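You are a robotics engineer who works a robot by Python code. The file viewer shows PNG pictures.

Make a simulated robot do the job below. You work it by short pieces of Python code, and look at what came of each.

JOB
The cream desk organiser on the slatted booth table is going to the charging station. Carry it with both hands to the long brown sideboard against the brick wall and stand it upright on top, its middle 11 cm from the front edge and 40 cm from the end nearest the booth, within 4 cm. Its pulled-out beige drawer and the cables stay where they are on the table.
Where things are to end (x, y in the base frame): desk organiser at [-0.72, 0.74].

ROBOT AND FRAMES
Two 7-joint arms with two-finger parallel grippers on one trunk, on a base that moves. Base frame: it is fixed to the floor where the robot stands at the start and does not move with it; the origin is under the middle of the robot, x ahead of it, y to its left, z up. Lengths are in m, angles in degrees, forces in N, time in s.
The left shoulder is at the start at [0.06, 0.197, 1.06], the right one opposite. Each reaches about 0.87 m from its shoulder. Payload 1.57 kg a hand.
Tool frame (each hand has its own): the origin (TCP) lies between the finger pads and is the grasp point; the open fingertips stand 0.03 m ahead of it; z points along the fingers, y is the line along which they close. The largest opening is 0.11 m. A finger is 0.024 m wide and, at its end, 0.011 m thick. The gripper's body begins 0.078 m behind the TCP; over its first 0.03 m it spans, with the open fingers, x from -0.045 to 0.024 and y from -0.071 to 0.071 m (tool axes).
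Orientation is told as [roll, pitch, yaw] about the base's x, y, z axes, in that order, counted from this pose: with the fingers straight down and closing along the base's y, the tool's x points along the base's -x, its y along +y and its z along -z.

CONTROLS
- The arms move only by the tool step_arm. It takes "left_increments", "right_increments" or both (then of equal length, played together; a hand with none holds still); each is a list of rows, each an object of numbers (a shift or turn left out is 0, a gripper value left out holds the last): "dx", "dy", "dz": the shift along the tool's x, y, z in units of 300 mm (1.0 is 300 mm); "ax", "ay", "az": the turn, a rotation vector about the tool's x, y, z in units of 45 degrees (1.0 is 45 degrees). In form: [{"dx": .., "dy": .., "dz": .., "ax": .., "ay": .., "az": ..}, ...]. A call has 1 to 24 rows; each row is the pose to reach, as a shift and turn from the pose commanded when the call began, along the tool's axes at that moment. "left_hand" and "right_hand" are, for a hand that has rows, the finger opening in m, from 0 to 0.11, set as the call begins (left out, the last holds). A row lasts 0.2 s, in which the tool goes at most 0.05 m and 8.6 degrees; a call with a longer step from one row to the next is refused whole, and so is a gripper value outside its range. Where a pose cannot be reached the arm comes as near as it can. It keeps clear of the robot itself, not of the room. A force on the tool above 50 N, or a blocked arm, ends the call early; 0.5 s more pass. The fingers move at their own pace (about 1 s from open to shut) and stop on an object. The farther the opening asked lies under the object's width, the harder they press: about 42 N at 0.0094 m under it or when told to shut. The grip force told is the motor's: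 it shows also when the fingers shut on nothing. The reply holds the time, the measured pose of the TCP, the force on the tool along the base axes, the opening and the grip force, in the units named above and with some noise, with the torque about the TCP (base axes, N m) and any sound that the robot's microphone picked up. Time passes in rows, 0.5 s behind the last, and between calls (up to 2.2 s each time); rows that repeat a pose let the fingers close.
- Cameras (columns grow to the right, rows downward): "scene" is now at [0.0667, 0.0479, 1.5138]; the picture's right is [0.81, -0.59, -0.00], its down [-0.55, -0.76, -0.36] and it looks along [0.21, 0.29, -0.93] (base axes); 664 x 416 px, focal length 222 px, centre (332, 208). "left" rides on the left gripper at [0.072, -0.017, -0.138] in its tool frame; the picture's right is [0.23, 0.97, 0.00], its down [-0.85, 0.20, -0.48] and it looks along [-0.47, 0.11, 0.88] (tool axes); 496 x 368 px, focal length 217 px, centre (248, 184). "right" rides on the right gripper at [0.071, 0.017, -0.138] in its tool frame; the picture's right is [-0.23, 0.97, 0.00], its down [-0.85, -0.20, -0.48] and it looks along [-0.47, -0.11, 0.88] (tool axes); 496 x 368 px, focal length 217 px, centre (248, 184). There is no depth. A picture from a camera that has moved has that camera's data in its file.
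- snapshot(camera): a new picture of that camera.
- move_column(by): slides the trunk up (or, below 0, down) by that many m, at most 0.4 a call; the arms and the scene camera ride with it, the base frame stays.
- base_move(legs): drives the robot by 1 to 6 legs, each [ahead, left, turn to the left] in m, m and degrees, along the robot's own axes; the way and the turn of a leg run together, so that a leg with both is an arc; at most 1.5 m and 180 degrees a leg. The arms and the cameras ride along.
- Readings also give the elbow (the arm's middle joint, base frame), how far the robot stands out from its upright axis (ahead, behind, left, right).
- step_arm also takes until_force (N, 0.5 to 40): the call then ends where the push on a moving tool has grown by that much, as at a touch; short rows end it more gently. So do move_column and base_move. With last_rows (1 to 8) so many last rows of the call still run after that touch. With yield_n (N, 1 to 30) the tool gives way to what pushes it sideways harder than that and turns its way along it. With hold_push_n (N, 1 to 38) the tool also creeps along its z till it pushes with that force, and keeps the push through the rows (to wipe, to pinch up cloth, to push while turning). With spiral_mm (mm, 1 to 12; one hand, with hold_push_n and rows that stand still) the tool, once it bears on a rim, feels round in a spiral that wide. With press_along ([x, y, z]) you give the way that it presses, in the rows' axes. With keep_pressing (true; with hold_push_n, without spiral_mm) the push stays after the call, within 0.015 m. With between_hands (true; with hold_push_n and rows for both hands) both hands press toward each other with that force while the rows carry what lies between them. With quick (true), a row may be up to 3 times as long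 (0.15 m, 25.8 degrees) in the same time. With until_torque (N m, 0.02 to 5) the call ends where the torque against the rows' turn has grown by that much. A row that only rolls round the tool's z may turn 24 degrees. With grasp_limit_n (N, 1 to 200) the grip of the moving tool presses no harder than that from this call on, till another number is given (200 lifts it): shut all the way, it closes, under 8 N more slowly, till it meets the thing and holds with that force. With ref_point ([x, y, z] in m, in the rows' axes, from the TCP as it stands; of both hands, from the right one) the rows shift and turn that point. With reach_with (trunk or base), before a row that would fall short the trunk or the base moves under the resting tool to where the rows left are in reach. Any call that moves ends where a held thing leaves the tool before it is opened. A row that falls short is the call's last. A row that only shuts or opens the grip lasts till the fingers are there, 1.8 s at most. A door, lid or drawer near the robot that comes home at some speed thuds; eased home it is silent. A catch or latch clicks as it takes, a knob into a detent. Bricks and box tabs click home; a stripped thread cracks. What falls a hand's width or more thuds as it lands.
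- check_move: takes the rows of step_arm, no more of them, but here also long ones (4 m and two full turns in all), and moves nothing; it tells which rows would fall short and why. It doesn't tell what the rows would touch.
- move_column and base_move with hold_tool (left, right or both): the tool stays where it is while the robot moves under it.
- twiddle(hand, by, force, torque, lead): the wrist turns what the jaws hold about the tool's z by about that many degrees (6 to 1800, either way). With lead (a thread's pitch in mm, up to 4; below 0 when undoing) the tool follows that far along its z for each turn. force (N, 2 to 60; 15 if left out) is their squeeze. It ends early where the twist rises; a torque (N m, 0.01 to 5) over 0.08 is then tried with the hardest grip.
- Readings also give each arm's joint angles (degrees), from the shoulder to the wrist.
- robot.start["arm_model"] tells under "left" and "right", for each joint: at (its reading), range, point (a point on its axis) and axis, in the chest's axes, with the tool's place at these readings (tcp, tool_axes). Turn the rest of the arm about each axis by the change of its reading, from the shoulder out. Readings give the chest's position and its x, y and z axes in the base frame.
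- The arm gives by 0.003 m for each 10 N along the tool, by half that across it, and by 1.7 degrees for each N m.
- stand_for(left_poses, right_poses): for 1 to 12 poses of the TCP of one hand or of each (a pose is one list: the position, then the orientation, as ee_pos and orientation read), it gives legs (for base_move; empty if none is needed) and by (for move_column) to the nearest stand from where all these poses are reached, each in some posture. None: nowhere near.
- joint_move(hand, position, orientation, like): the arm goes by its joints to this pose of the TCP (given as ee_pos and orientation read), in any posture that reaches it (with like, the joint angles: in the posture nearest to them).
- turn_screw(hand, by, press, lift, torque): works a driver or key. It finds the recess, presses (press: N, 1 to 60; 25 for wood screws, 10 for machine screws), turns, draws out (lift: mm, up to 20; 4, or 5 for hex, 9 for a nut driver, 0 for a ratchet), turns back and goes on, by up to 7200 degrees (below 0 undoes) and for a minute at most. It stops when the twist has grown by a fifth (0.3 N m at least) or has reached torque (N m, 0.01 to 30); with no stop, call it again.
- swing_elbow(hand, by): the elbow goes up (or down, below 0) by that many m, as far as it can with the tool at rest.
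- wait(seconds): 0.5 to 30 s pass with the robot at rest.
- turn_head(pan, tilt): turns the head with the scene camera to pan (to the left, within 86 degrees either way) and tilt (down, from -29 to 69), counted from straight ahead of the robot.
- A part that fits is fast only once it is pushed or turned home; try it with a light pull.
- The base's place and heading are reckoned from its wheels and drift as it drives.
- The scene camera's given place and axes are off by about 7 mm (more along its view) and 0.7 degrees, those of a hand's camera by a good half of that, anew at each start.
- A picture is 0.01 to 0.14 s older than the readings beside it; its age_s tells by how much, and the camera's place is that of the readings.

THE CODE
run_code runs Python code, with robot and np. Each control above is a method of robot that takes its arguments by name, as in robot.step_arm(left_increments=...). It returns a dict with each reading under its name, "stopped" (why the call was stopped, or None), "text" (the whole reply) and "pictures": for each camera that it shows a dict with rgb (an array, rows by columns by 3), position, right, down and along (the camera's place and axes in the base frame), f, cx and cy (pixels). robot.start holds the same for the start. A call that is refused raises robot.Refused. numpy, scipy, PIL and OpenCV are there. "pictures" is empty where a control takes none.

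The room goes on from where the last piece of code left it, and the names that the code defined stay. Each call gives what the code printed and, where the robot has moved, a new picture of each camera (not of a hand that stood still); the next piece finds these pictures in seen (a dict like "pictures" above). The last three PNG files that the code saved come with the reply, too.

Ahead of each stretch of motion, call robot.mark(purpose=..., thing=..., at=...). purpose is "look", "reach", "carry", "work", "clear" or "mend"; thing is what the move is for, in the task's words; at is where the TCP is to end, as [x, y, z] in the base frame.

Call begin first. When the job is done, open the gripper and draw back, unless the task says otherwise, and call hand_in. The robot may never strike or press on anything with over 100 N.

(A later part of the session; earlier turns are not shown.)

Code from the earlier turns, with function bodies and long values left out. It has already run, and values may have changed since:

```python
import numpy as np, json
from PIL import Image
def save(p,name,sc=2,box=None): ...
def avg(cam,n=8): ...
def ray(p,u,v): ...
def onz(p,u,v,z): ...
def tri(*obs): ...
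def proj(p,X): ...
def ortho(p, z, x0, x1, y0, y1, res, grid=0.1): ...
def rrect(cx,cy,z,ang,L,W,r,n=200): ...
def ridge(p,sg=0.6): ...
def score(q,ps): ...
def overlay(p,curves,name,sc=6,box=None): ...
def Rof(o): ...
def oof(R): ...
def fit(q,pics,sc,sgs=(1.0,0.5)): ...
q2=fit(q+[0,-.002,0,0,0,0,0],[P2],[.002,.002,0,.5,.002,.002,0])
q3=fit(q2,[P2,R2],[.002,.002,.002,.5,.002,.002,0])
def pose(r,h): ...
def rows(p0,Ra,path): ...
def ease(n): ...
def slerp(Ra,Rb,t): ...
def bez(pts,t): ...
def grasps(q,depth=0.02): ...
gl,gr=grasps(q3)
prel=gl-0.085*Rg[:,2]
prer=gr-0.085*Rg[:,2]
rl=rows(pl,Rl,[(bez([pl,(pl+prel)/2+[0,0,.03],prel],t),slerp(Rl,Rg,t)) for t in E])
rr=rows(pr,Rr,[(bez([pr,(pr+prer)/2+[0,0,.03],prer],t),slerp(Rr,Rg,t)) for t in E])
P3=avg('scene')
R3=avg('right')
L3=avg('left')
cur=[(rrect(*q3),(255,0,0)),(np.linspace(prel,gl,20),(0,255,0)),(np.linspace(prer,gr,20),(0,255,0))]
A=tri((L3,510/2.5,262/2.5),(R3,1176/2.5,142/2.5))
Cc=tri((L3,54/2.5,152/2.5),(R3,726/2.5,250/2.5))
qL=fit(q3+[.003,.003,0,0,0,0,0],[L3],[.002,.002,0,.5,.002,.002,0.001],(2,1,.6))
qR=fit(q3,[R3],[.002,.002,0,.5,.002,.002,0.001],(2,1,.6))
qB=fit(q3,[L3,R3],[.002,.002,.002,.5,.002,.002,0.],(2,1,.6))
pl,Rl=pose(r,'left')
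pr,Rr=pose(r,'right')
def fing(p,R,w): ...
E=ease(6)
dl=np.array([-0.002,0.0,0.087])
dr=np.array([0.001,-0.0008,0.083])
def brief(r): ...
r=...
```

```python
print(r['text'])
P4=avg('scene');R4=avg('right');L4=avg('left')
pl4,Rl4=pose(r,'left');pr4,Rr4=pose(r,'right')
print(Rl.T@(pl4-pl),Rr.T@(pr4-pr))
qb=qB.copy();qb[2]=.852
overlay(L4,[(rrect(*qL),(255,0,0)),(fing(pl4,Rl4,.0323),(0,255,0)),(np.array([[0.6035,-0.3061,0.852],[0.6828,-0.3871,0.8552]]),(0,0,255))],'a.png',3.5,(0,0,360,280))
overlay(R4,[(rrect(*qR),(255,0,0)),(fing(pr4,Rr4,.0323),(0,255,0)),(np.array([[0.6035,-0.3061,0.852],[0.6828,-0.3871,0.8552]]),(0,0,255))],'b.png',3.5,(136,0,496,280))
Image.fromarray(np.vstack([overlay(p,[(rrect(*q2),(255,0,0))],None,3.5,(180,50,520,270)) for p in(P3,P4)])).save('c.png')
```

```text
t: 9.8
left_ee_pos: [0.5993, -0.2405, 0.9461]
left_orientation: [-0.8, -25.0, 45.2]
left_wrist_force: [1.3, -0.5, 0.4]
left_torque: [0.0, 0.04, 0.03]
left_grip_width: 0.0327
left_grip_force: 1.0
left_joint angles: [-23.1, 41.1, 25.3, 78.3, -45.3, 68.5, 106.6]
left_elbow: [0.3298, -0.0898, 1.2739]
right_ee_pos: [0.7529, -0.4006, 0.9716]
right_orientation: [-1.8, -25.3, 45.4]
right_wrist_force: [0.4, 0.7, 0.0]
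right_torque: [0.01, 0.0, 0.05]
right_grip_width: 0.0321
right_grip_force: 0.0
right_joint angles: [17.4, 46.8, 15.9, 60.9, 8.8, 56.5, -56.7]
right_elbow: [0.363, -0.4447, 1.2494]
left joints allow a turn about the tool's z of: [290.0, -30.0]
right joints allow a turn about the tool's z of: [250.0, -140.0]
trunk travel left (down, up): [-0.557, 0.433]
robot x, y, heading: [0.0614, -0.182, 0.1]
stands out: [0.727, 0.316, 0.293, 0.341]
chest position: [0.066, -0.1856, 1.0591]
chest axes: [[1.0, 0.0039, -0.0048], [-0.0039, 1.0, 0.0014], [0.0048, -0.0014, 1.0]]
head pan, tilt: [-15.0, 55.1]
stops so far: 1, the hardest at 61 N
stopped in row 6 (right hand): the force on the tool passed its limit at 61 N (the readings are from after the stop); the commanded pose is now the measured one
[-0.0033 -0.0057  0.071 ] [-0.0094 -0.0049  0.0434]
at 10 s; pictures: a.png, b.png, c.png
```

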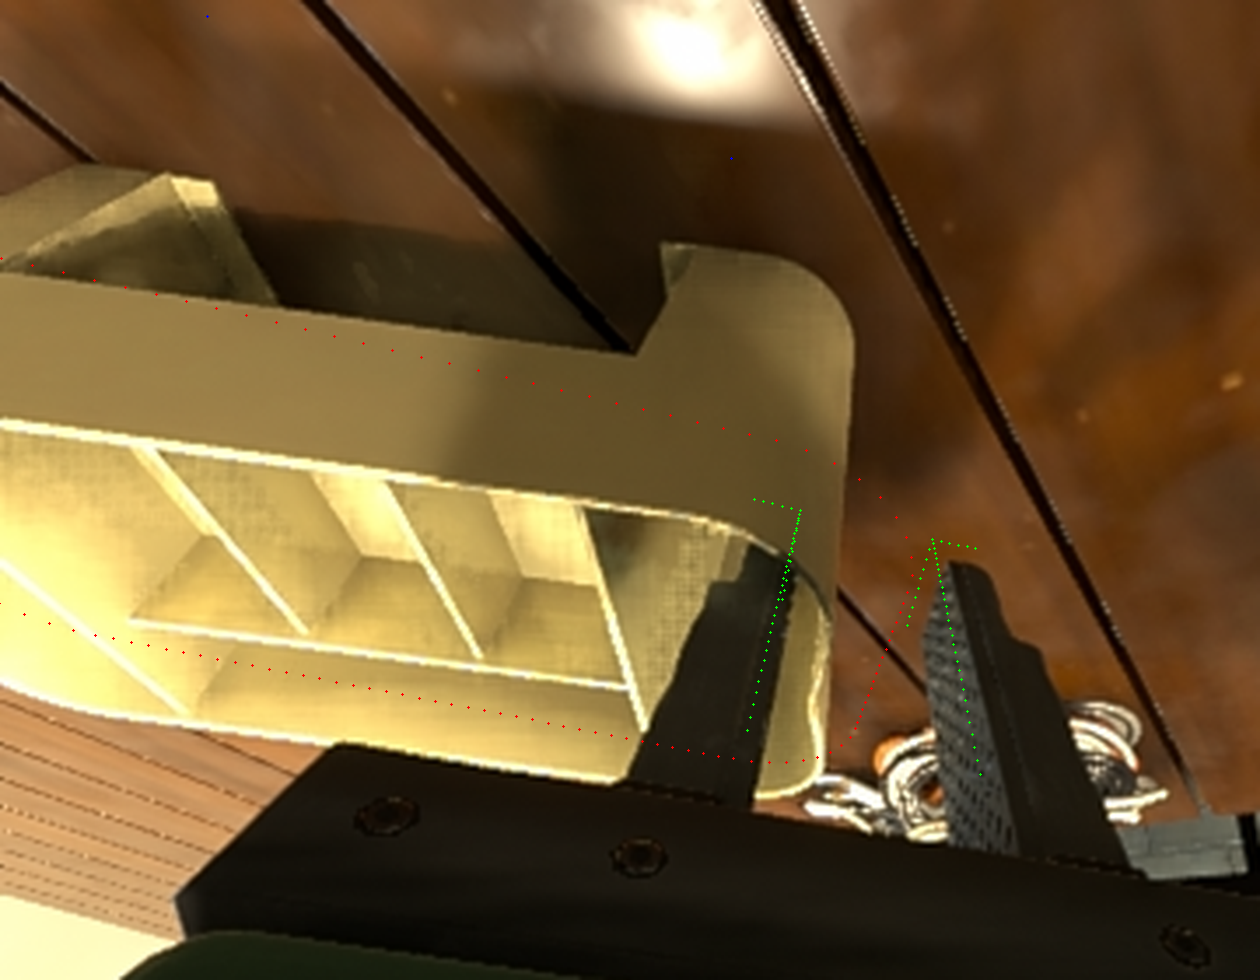

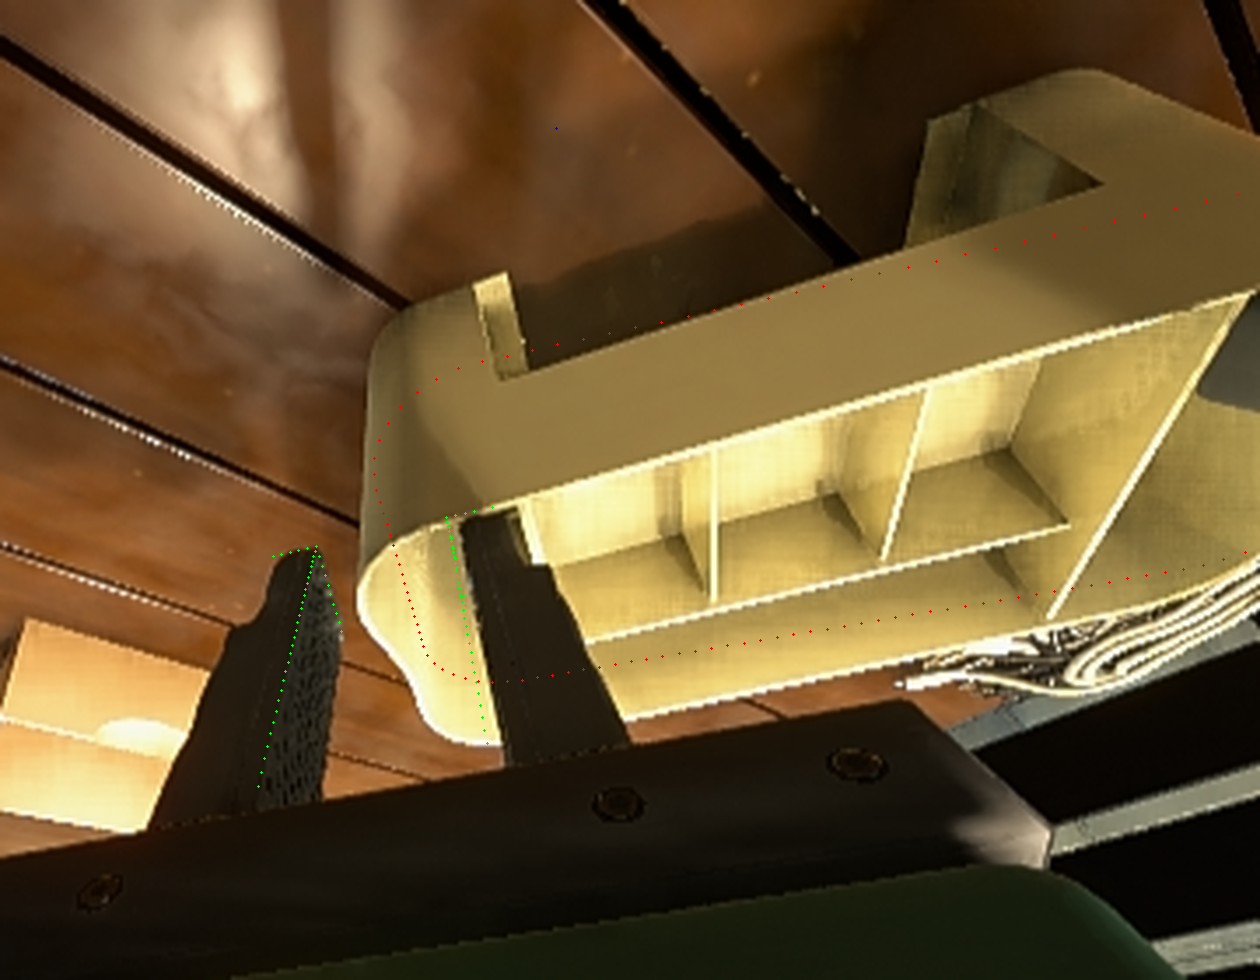

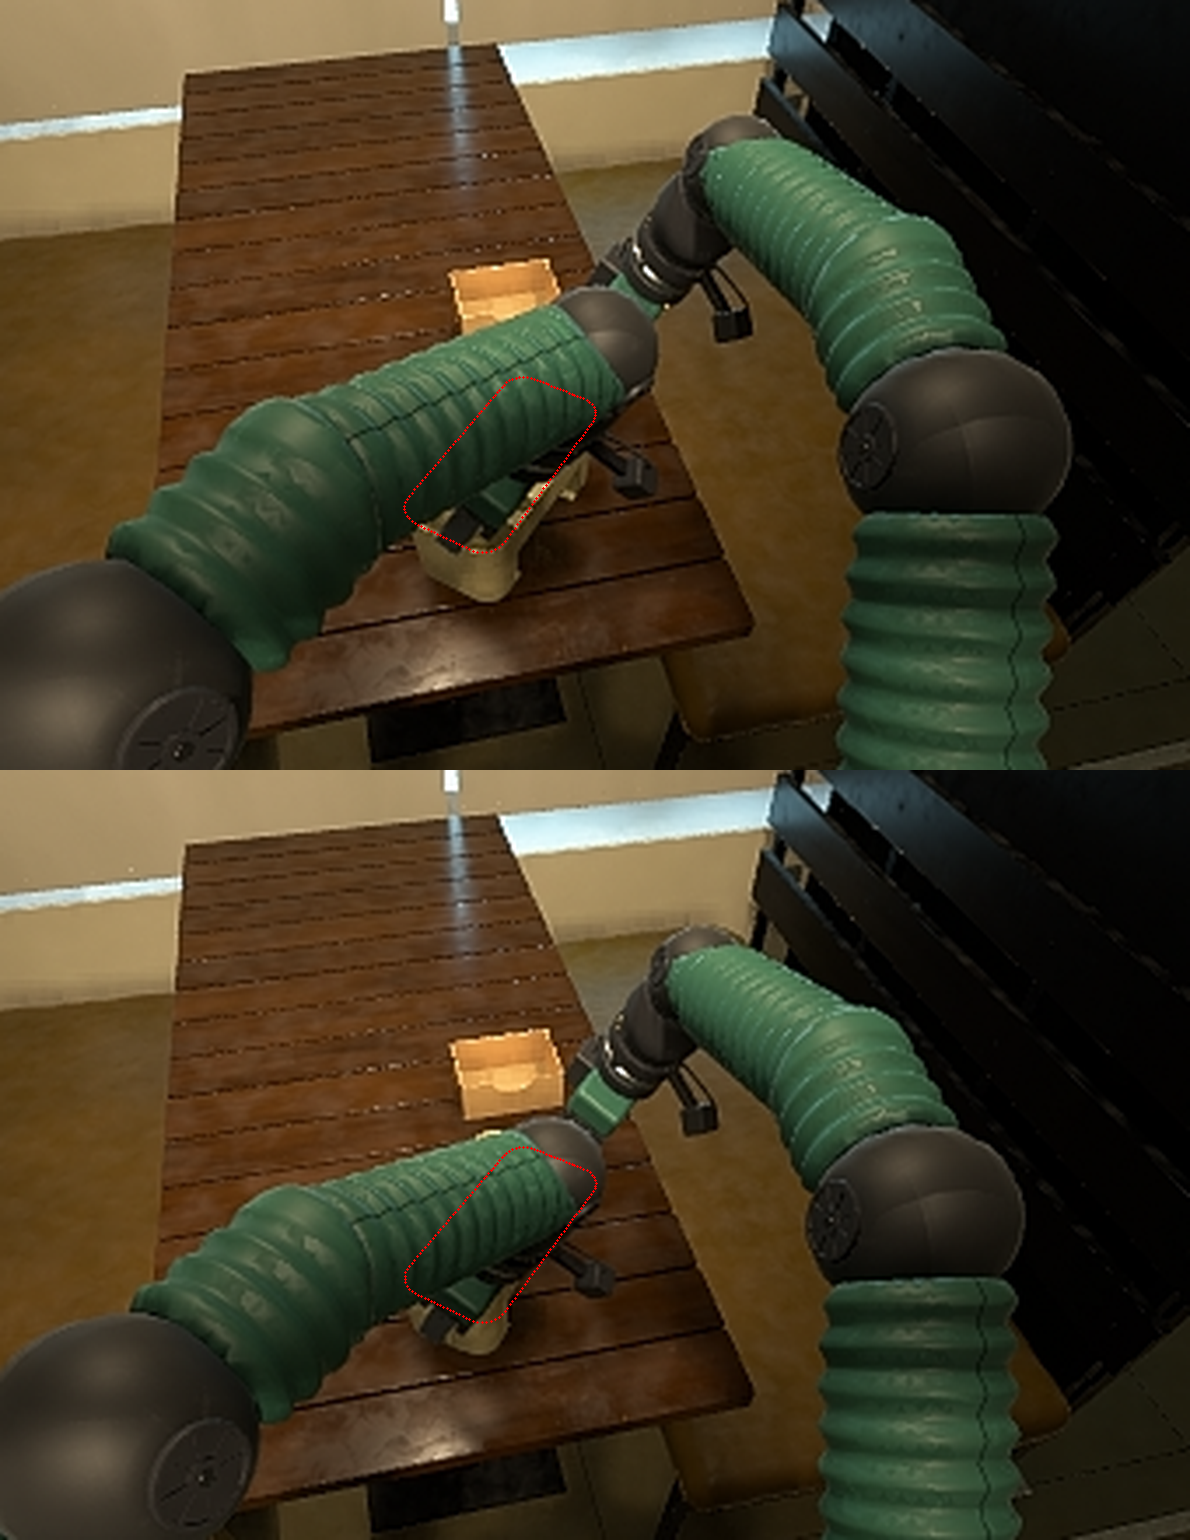

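```python
def t4(a,b): return tri((L4,a[0]/3.5,a[1]/3.5),(R4,136+b[0]/3.5,b[1]/3.5))
def t3(a,b): return tri((L3,a[0]/2.5,a[1]/2.5),(R3,b[0]/2.5,b[1]/2.5))
for n,a,b,c,d in (('ldiv/front',(581,508),(1250,293),(510,262),(1176,142)),('lfoot',(662,243),(928,120),(532,130),(981,50)),('rfoot',(213,181),(508,273),(254,57),(706,126)),('long/ldiv',(628,688),(1068,523),(501,391),(1050,319)),('s1',(482,658),(884,560),(404,366),(941,335)),('s2',(306,634),(714,600),(296,343),(833,359))):
    x4=t4(a,b);x3=t3(c,d);print(n,x4,x3[0],x4[0]-x3[0])
q5=qB+[0.033,0.015,0,3,0,0,0]
qL5=fit(q5,[L4],[.004,.004,0,1,0,0,0],(4,2,1,.6));qR5=fit(q5,[R4],[.004,.004,0,1,0,0,0],(4,2,1,.6))
overlay(L4,[(rrect(*qL5),(255,0,0))],'a.png',7,(140,110,310,250))
overlay(R4,[(rrect(*qR5),(255,0,0))],'b.png',7,(180,110,350,250))
```

```text
ldiv/front (array([ 0.6217, -0.2949,  0.9474]), [0.0026, 0.0026]) [ 0.5953 -0.2987  0.946 ] [0.0264 0.0038 0.0014]
lfoot (array([ 0.6316, -0.3015,  0.8513]), [0.0012, 0.0012]) [ 0.6035 -0.3061  0.852 ] [ 0.0281  0.0046 -0.0007]
rfoot (array([ 0.7187, -0.3727,  0.8554]), [0.0015, 0.0015]) [ 0.6828 -0.3871  0.8552] [0.0359 0.0144 0.0002]
long/ldiv (array([ 0.667 , -0.2444,  0.9422]), [0.0028, 0.0028]) [ 0.6487 -0.249   0.9385] [0.0183 0.0046 0.0037]
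s1 (array([ 0.7015, -0.2667,  0.937 ]), [0.0028, 0.0028]) [ 0.678  -0.2805  0.9365] [0.0235 0.0138 0.0005]
s2 (array([ 0.7366, -0.2959,  0.9375]), [0.0031, 0.0031]) [ 0.7096 -0.3128  0.9369] [0.027  0.0169 0.0006]
[  0.7148  -0.2885   0.947  -34.9402   0.228    0.1099   0.024 ] -8.386819839477539
[  0.7086  -0.2834   0.947  -46.9237   0.228    0.1099   0.024 ] -8.222858428955078
at 10 s; pictures: a.png, b.png
```

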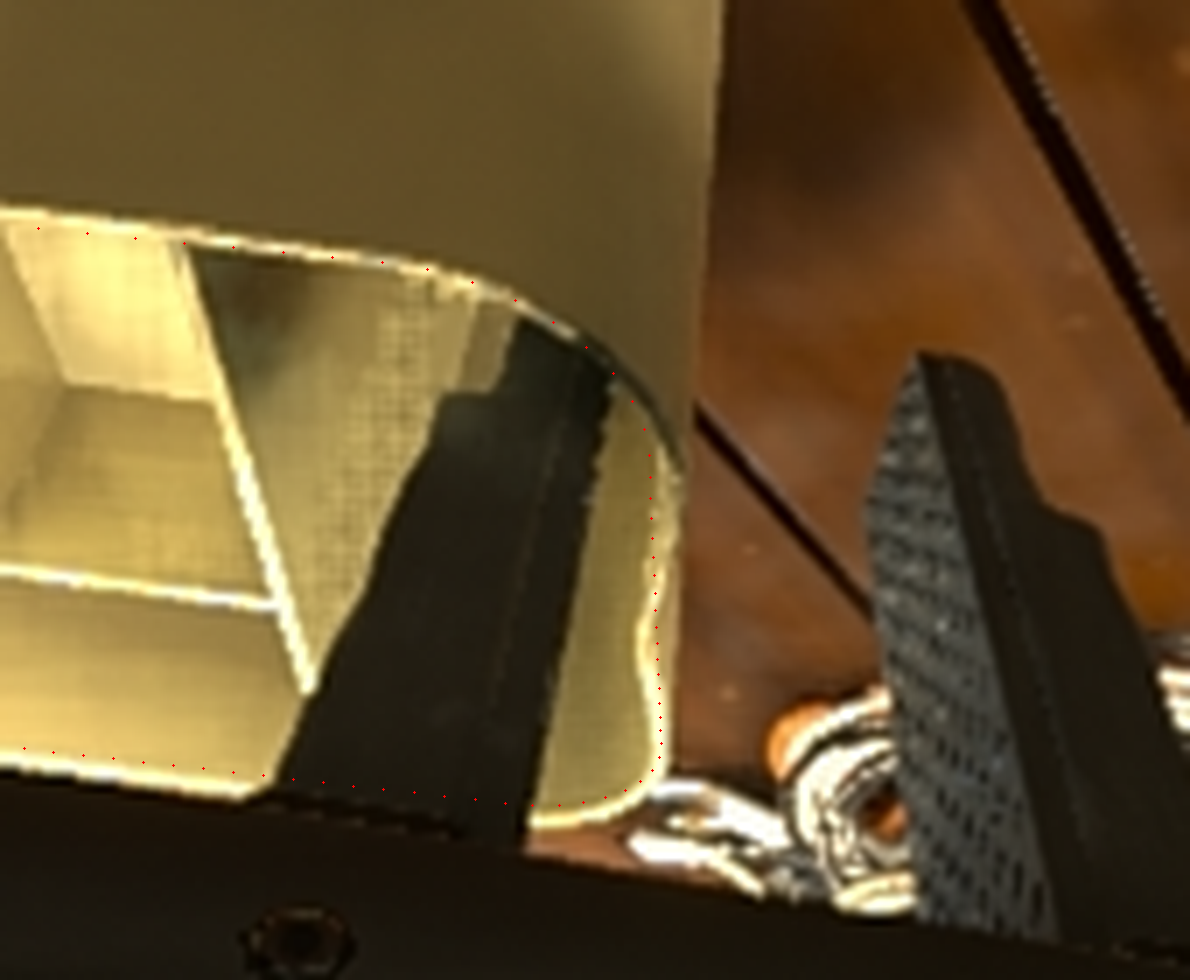

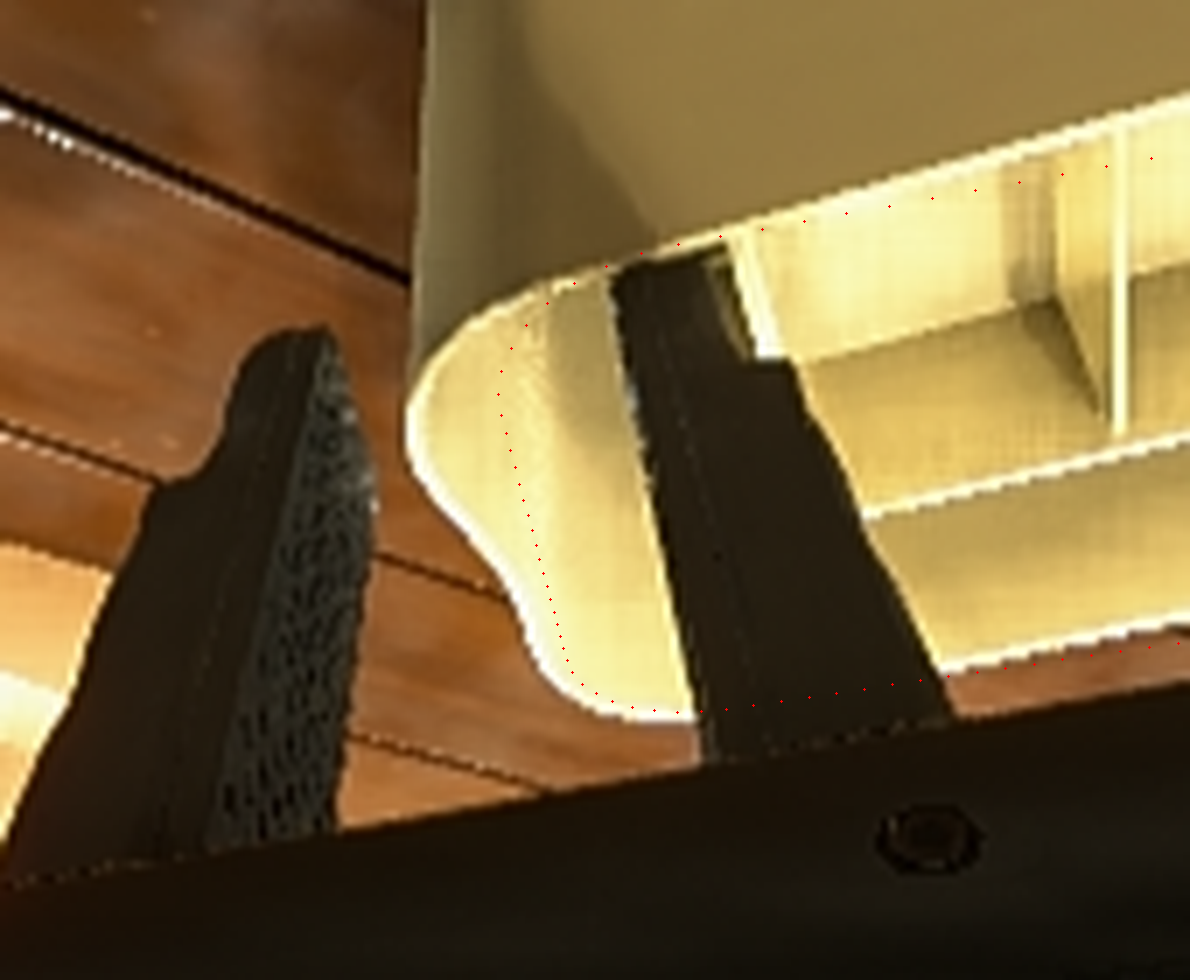

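```python
from scipy.optimize import least_squares
def sdf(P,cx,cy,ang,L=0.228,W=0.111,r=0.026):
    c,s_=np.cos(np.radians(ang)),np.sin(np.radians(ang));d=P[:,:2]-[cx,cy];a=np.abs(d@[c,s_])-(L/2-r);b=np.abs(d@[-s_,c])-(W/2-r)
    return np.hypot(np.maximum(a,0),np.maximum(b,0))+np.minimum(np.maximum(a,b),0)-r
ptsL=[(0,212),(185,238),(400,266),(560,332),(660,425),(665,500),(655,580),(643,655),(655,730),(620,803),(540,820),(240,793),(0,762)]
ptsR=[(1180,102),(900,183),(735,228),(560,285),(450,350),(413,430),(460,515),(515,595),(535,655),(600,708),(690,718),(945,668),(1180,618)]
XL=np.array([onz(L4,140+a/7,110+b/7,.947) for a,b in ptsL]+[onz(L4,0,424/3.5,.947),onz(L4,186/3.5,716/3.5,.947)])
XR=np.array([onz(R4,180+a/7,110+b/7,.947) for a,b in ptsR]+[onz(R4,136+1250/3.5,293/3.5,.947),onz(R4,136+1050/3.5,620/3.5,.947)])
def loc(X,f):
    c,s_=np.cos(np.radians(f[2])),np.sin(np.radians(f[2]));X=np.atleast_2d(X);d=X[:,:2]-f[:2];return np.c_[d@[c,s_],d@[-s_,c],X[:,2]-.947]
F={}
for n,X,p,R in(('L',XL,pl4,Rl4),('R',XR,pr4,Rr4)):
    f=least_squares(lambda x:sdf(X,*x),[.708,-.298,-39]).x;F[n]=f;print(n,f);print((loc(X,f)[:,:2]*1000).round(1).tolist())
    print('tcp',loc(p,f),'tips',loc(np.array([p+R@[x,y,0.03] for y in(-.027,-.016,.016,.027) for x in(.012,-.012)]),f))
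print('div R',loc(onz(R4,180+742/7,110+240/7,.947),F['R']),'div L',loc(onz(L4,140+185/7,110+250/7,.947),F['L']),loc(onz(L4,140+308/7,110+685/7,.947),F['L']))
Image.fromarray(np.hstack([ortho(p,0.947,0.55,0.87,-0.45,-0.15,0.0005,0.05) for p in (L4,R4)])).save('a.png')
Image.fromarray(np.hstack([ortho(p,0.947,0.55,0.87,-0.45,-0.15,0.0005,0.05) for p in (L3,R3)])).save('b.png')
```

```text
L [  0.7137  -0.2891 -37.8481]
[[-51.3, -58.2], [-68.4, -58.0], [-88.3, -58.2], [-102.9, -52.3], [-112.8, -40.7], [-113.7, -28.4], [-113.0, -12.9], [-112.0, 3.9], [-114.0, 22.7], [-109.4, 46.1], [-97.3, 55.6], [-50.4, 60.5], [-12.9, 61.1], [39.3, -58.3], [78.0, 54.9]]
tcp [[-0.1202 -0.0318 -0.0009]] tips [[-0.0928 -0.0335 -0.0328]
 [-0.0901 -0.0119 -0.0227]
 [-0.1037 -0.0321 -0.033 ]
 [-0.101  -0.0105 -0.0228]
 [-0.1354 -0.0281 -0.0334]
 [-0.1328 -0.0065 -0.0232]
 [-0.1463 -0.0267 -0.0335]
 [-0.1437 -0.0051 -0.0234]]
R [  0.7056  -0.2971 -37.7708]
[[21.2, -54.9], [49.9, -55.2], [67.8, -55.8], [88.1, -55.1], [103.3, -50.0], [112.7, -38.0], [113.5, -18.5], [113.0, 3.6], [115.6, 21.2], [111.0, 42.4], [98.0, 52.7], [55.5, 55.1], [18.6, 55.9], [-66.1, -52.9], [-65.5, 52.3]]
tcp [[ 0.1008 -0.0529  0.0246]] tips [[ 0.1287 -0.0546 -0.0069]
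 [ 0.1313 -0.0331  0.0034]
 [ 0.1178 -0.0532 -0.0072]
 [ 0.1204 -0.0316  0.0031]
 [ 0.0861 -0.0489 -0.0081]
 [ 0.0887 -0.0274  0.0022]
 [ 0.0752 -0.0475 -0.0084]
 [ 0.0778 -0.0259  0.0019]]
div R [[ 0.0674 -0.0537  0.    ]] div L [[-0.068  -0.0565  0.    ]] [[-0.0669  0.0233  0.    ]]
at 10 s; pictures: a.png, b.png
```

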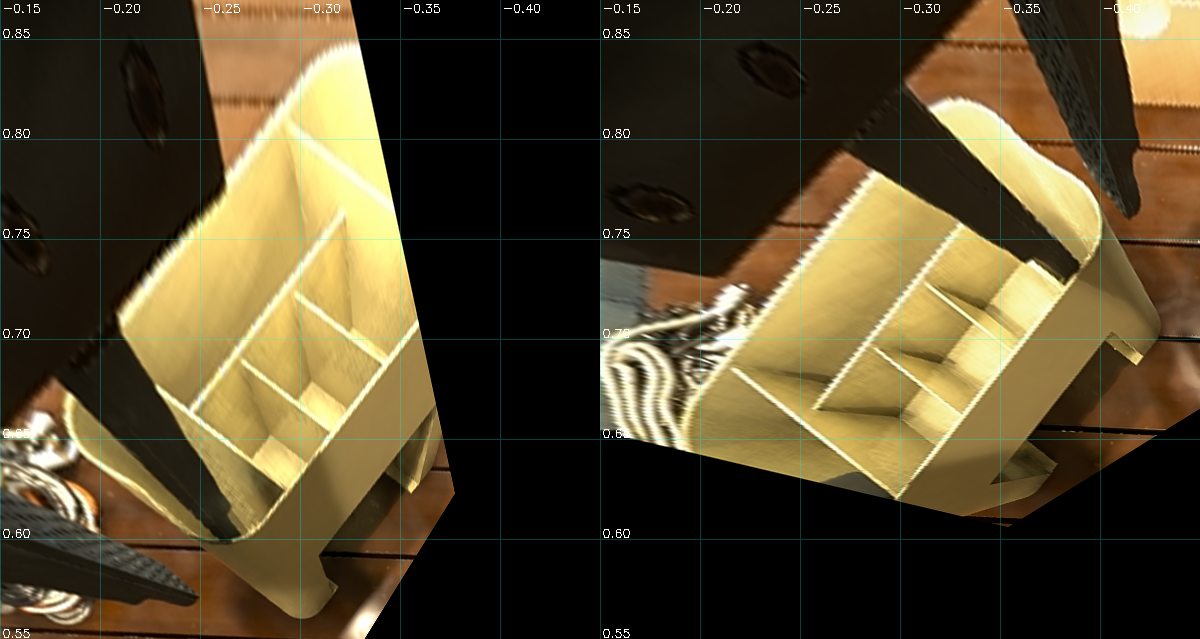

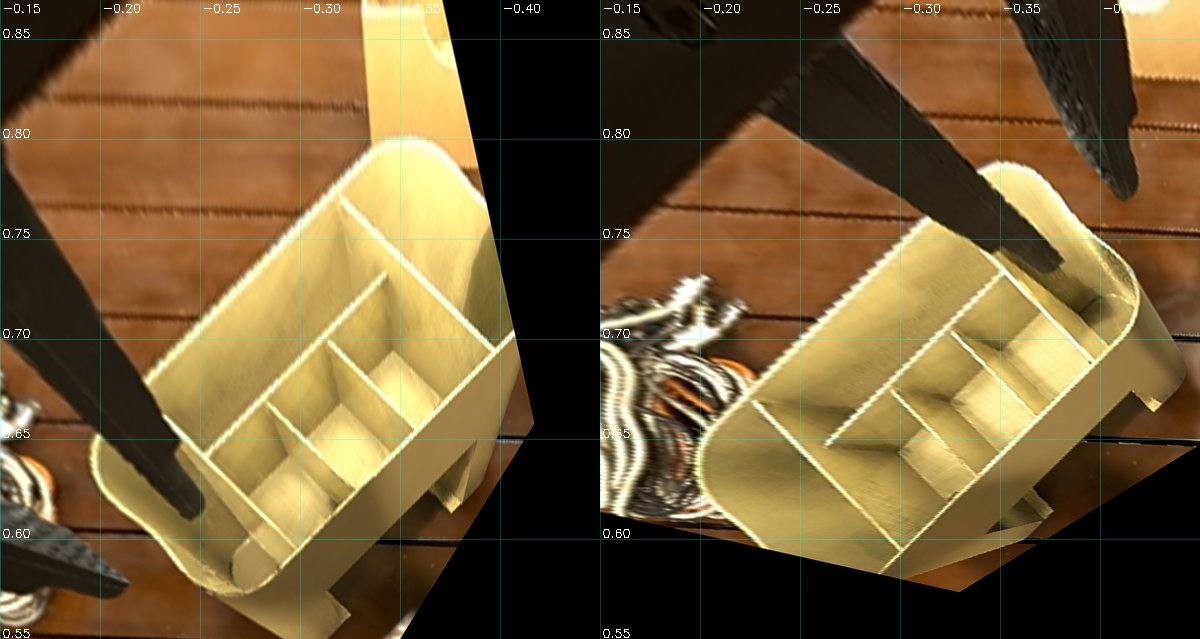

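```python
f=F['R']
def W(u_,v_,z_,f):
    c,s_=np.cos(np.radians(f[2])),np.sin(np.radians(f[2]));return np.array([f[0]+c*u_-s_*v_,f[1]+s_*u_+c*v_,.947+z_])
print(loc(pl4,f))
Rg=Rof([0,-25,f[2]+90])
tl=W(-0.112,-0.008,-0.001,f);tr=W(0.107,-0.006,0.037,f)
E=ease(8)
robot.mark(purpose="mend",thing="desk organiser",at=[float(x) for x in W(0.109,-0.004,-0.014,f)])
rl=rows(pl4,Rl4,[(bez([pl4,tl],t),slerp(Rl4,Rg,t)) for t in E])
rr=rows(pr4,Rr4,[(bez([pr4,pr4+[0.002,0.002,.018],tr],t),slerp(Rr4,Rg,t)) for t in E])
c=robot.check_move(left_increments=rl,right_increments=rr)['text'];print(c)
if c.startswith('every'):
    r=robot.step_arm(left_increments=rl,right_increments=rr,until_force=4)
    brief(r);print(tl,tr)
    R5=avg('right');L5=avg('left');pl5,Rl5=pose(r,'left');pr5,Rr5=pose(r,'right')
    overlay(L5,[(rrect(*F['L'][:2],.947,F['L'][2],.228,.111,.026),(255,0,0)),(rrect(*f[:2],.947,f[2],.228,.111,.026),(0,0,255))],'a.png',5,(100,60,320,260))
    overlay(R5,[(rrect(*f[:2],.947,f[2],.228,.111,.026),(0,0,255))],'b.png',5,(170,60,390,260))
```

```text
[[-0.1187 -0.0204 -0.0009]]
every row is in reach
t 13.7 stopped None
left [0.6113, -0.2363, 0.9492] [0.2, -24.9, 51.8] [0.0, -0.1, 0.3] [0.0, 0.02, -0.02] 0.0322 0.0
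right [0.783, -0.369, 0.9881] [-0.4, -25.1, 52.2] [0.1, -0.9, -0.3] [-0.01, 0.02, 0.02] 0.0326 0.0
[ 0.6122 -0.2348  0.946 ] [ 0.7865 -0.3674  0.984 ]
at 14 s; pictures: scene, right, left, a.png, b.png
```

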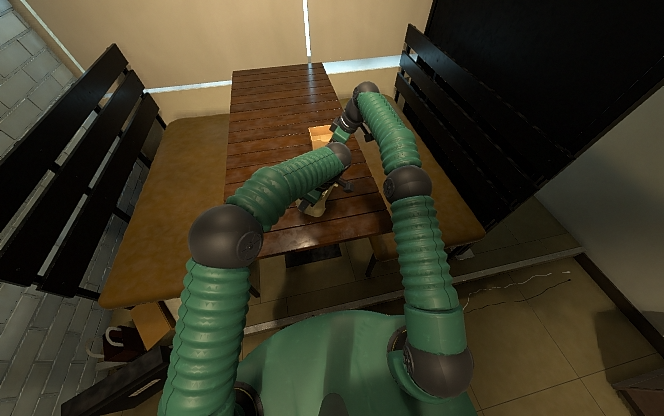

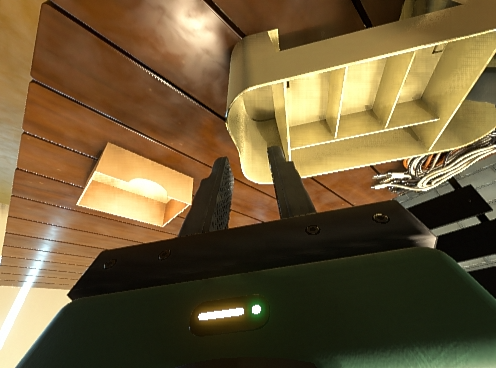

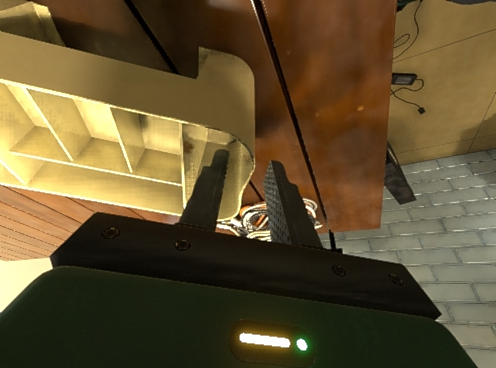

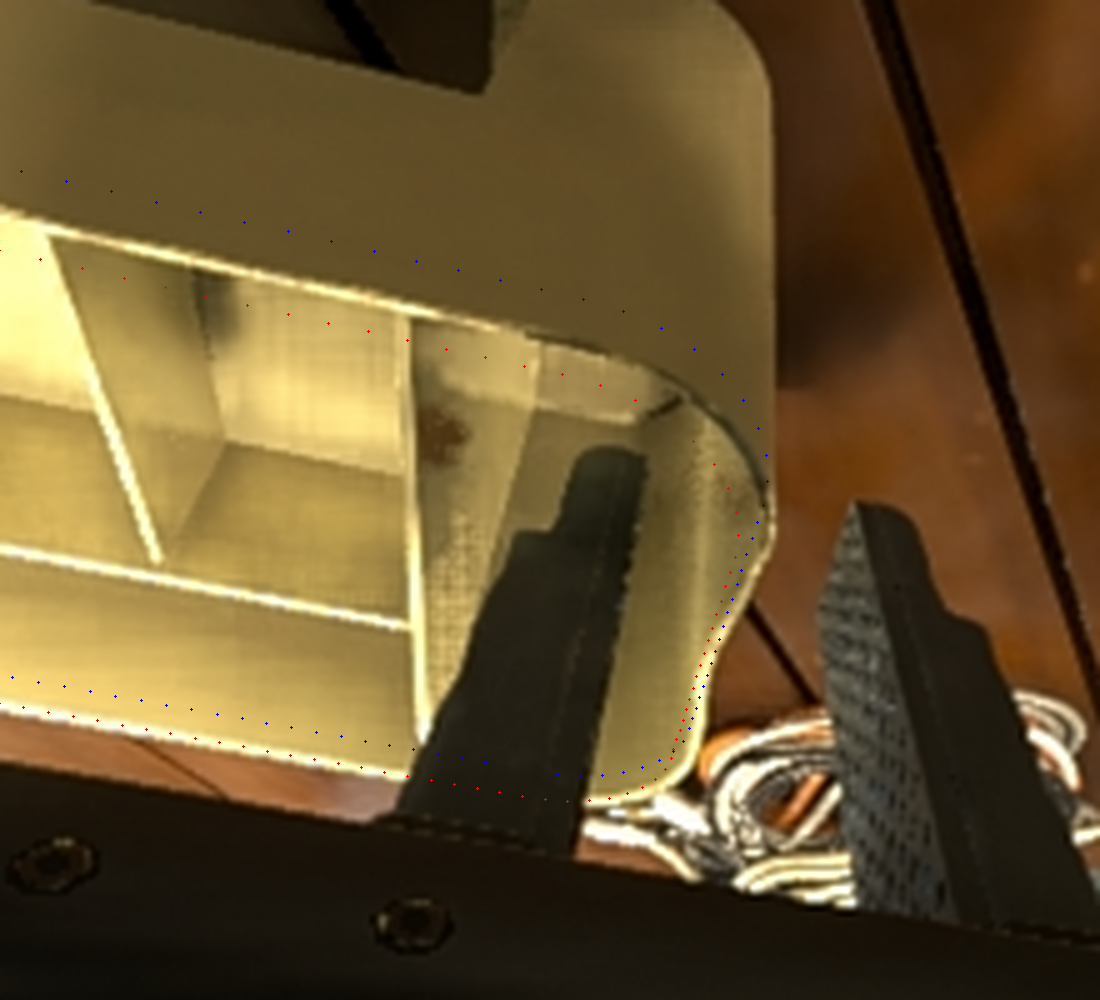

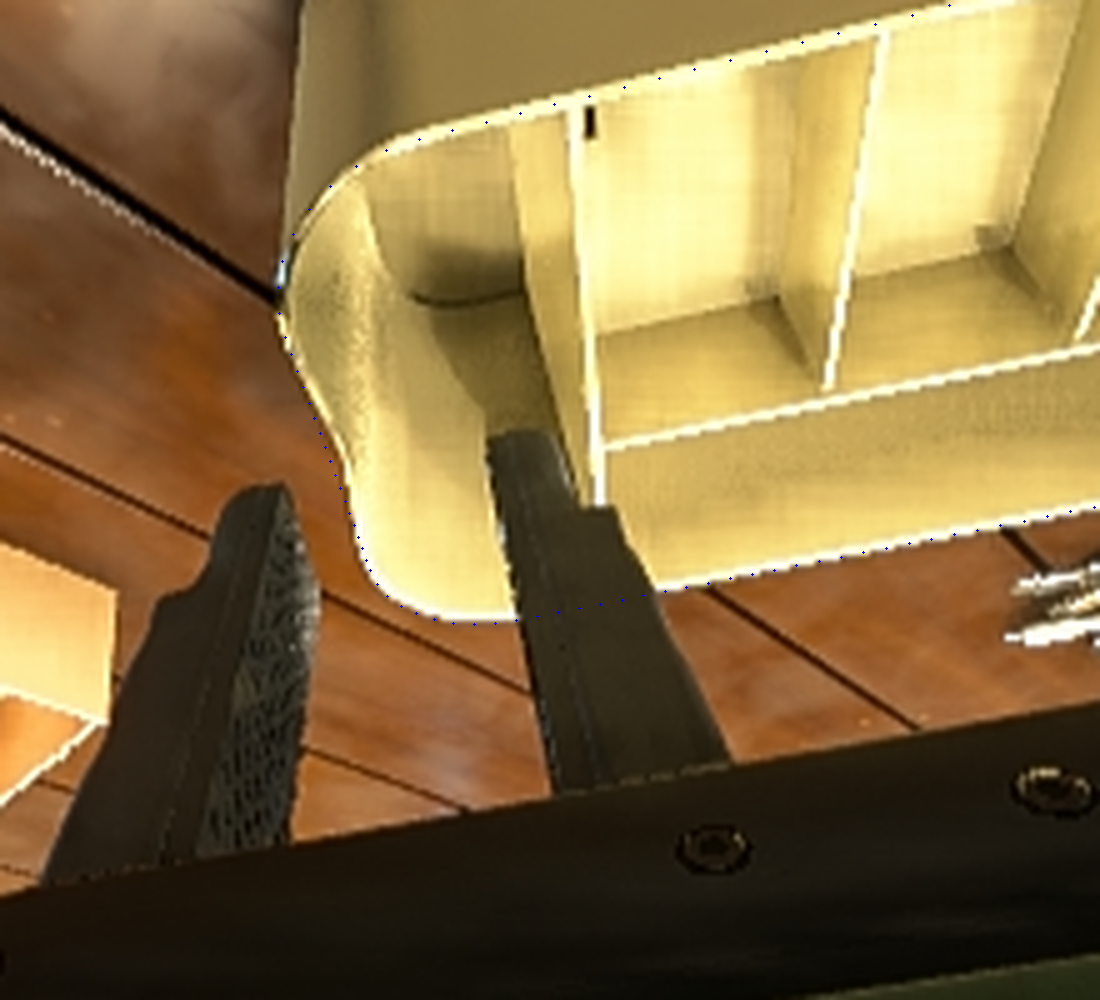

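```python
tl=W(-0.112,0.001,-0.014,f);tr=W(0.1085,-0.004,-0.014,f)
E=np.arange(1,13)/12
rl=rows(pl5,Rl5,[(bez([pl5,tl],t),slerp(Rl5,Rg,t)) for t in E])
rr=rows(pr5,Rr5,[(bez([pr5,tr],t),slerp(Rr5,Rg,t)) for t in E])
r=robot.step_arm(left_increments=rl,right_increments=rr,until_force=3)
brief(r);print(tl,tr)
R6=avg('right');L6=avg('left');pl6,Rl6=pose(r,'left');pr6,Rr6=pose(r,'right');print(loc(pl6,f),loc(pr6,f))
overlay(L6,[(rrect(*F['L'][:2],.947,F['L'][2],.228,.111,.026),(255,0,0)),(rrect(*f[:2],.947,f[2],.228,.111,.026),(0,0,255))],'a.png',5,(100,60,320,260))
overlay(R6,[(rrect(*f[:2],.947,f[2],.228,.111,.026),(0,0,255))],'b.png',5,(170,60,390,260))
```

```text
t 16.6 stopped None
left [0.6156, -0.227, 0.9318] [-0.2, -25.1, 52.5] [0.2, 0.0, 0.3] [0.0, -0.01, 0.02] 0.0322 0.1
right [0.7873, -0.3679, 0.9329] [-0.2, -25.2, 52.7] [0.9, 0.3, 0.0] [0.01, -0.01, 0.01] 0.0326 0.1
[ 0.6177 -0.2277  0.933 ] [ 0.7889 -0.3667  0.933 ]
[[-0.1141  0.0002 -0.0152]] [[ 0.1079 -0.006  -0.0141]]
at 17 s; pictures: scene, right, left, a.png, b.png
```

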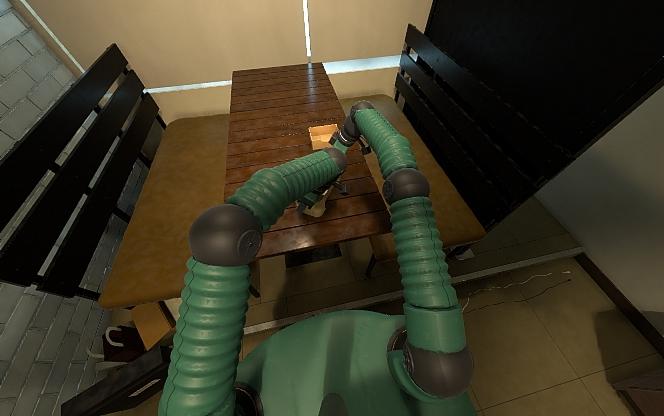

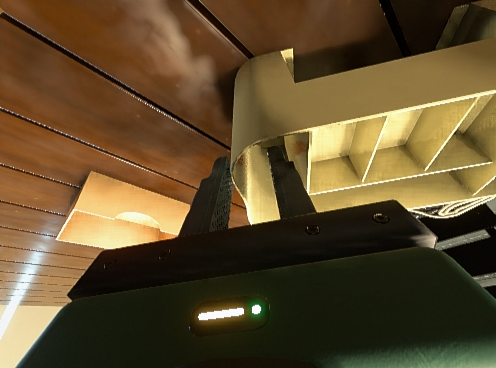

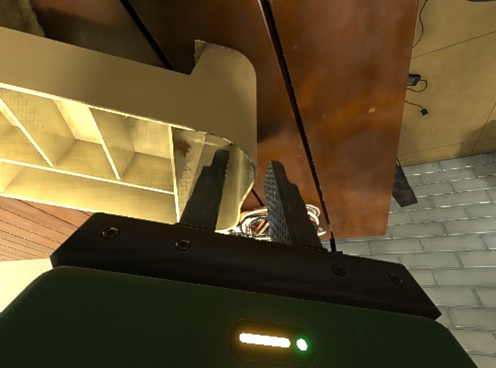

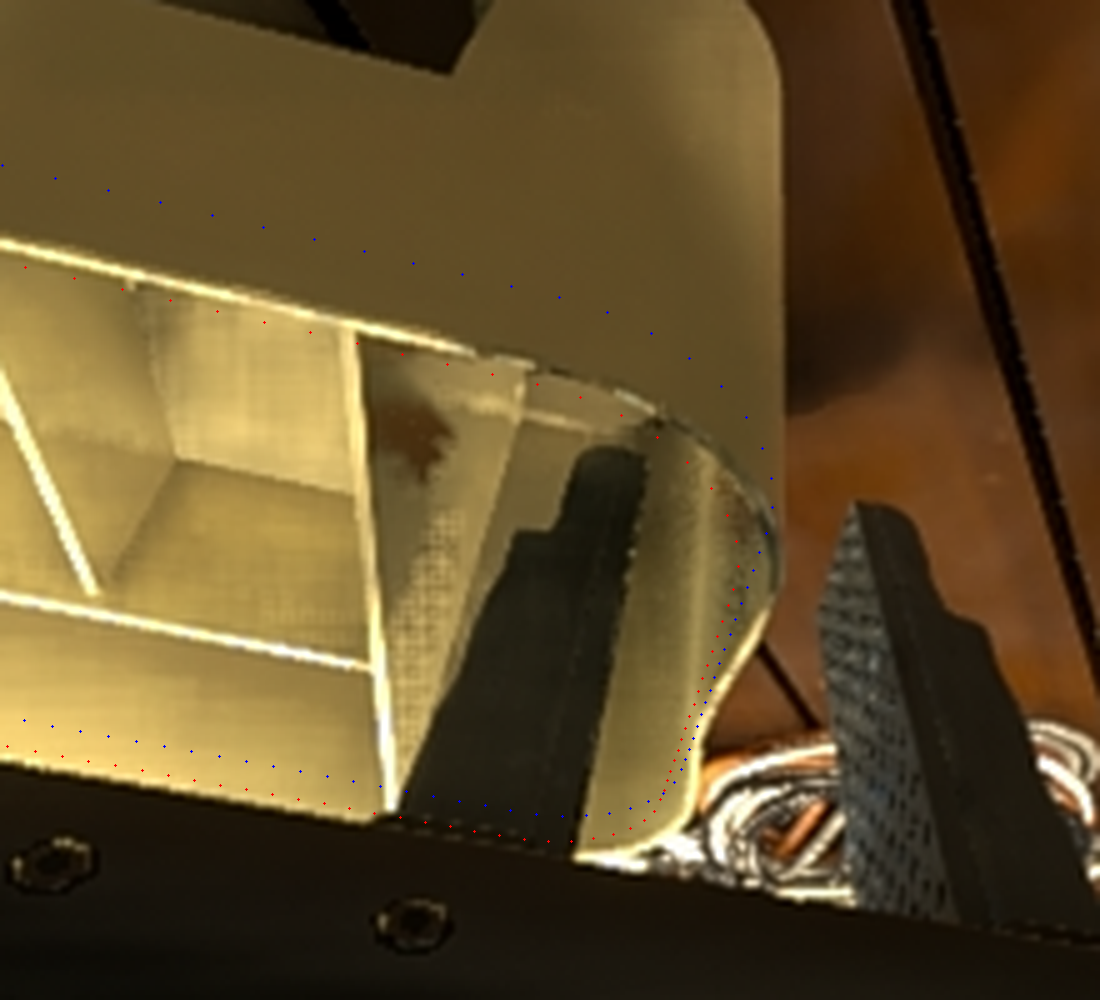

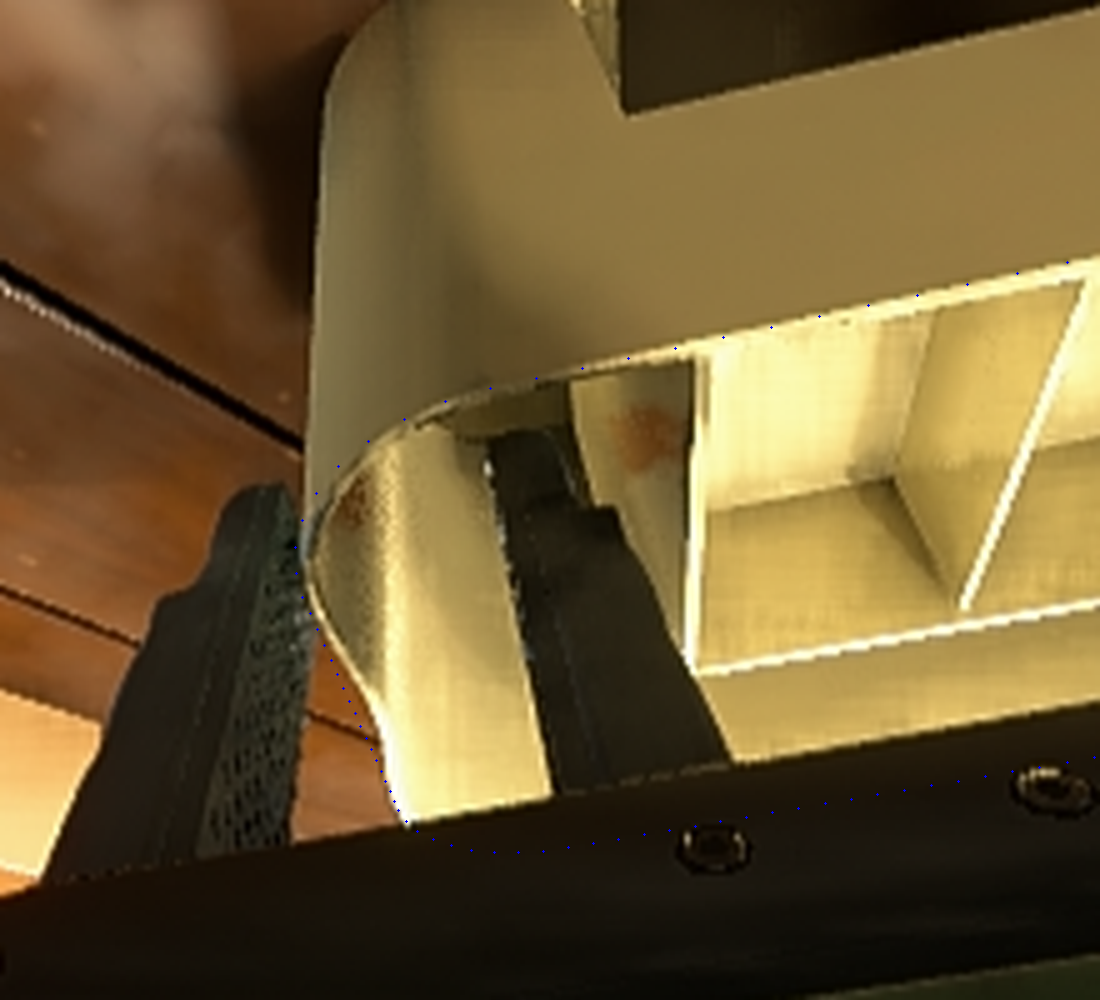

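```python
robot.mark(purpose="reach",thing="desk organiser",at=[float(x) for x in W(0.111,-0.005,-0.014,f)])
r=robot.step_arm(left_increments=[{'dy':-0.002/.3}]*6,right_increments=[{'dy':-0.003/.3}]*6,left_hand=0.0,right_hand=0.0,grasp_limit_n=30)
print(r['text'])
R7=avg('right');L7=avg('left');pl7,Rl7=pose(r,'left');pr7,Rr7=pose(r,'right');print(loc(pl7,f),loc(pr7,f))
overlay(L7,[(rrect(*f[:2],.947,f[2],.228,.111,.026),(0,0,255))],'a.png',2.5)
overlay(R7,[(rrect(*f[:2],.947,f[2],.228,.111,.026),(0,0,255))],'b.png',2.5)
```

```text
t: 18.4
left_ee_pos: [0.6163, -0.2268, 0.9323]
left_orientation: [-2.0, -25.1, 52.4]
left_wrist_force: [-4.5, 5.3, 0.8]
left_mean force: [-2.23, 2.12, 0.56]
left_torque: [-0.66, -0.8, -0.42]
left_grip_width: 0.0043
left_grip_force: 25.5
left_joint angles: [-23.2, 44.6, 22.6, 74.5, -44.5, 68.7, 110.3]
left_elbow: [0.3365, -0.0931, 1.2594]
right_ee_pos: [0.7864, -0.3713, 0.9329]
right_orientation: [2.1, -25.2, 52.4]
right_wrist_force: [4.9, -5.4, 0.8]
right_mean force: [2.26, -2.42, 0.37]
right_torque: [0.71, 0.91, 0.68]
right_grip_width: 0.0046
right_grip_force: 27.6
right_joint angles: [11.7, 67.0, 17.2, 29.7, 7.0, 72.6, -60.6]
right_elbow: [0.4161, -0.4322, 1.1518]
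left joints allow a turn about the tool's z of: [290.0, -40.0]
right joints allow a turn about the tool's z of: [240.0, -120.0]
trunk travel left (down, up): [-0.557, 0.433]
robot x, y, heading: [0.0614, -0.1822, 0.1]
stands out: [0.765, 0.316, 0.293, 0.33]
chest position: [0.0644, -0.1863, 1.0602]
chest axes: [[1.0, 0.0034, -0.0029], [-0.0034, 1.0, 0.0014], [0.003, -0.0014, 1.0]]
head pan, tilt: [-15.1, 55.1]
stops so far: 1, the hardest at 61 N
[[-0.1137  0.0008 -0.0147]] [[ 0.1093 -0.0092 -0.0141]]
at 18 s; pictures: scene, right, left, a.png, b.png
```

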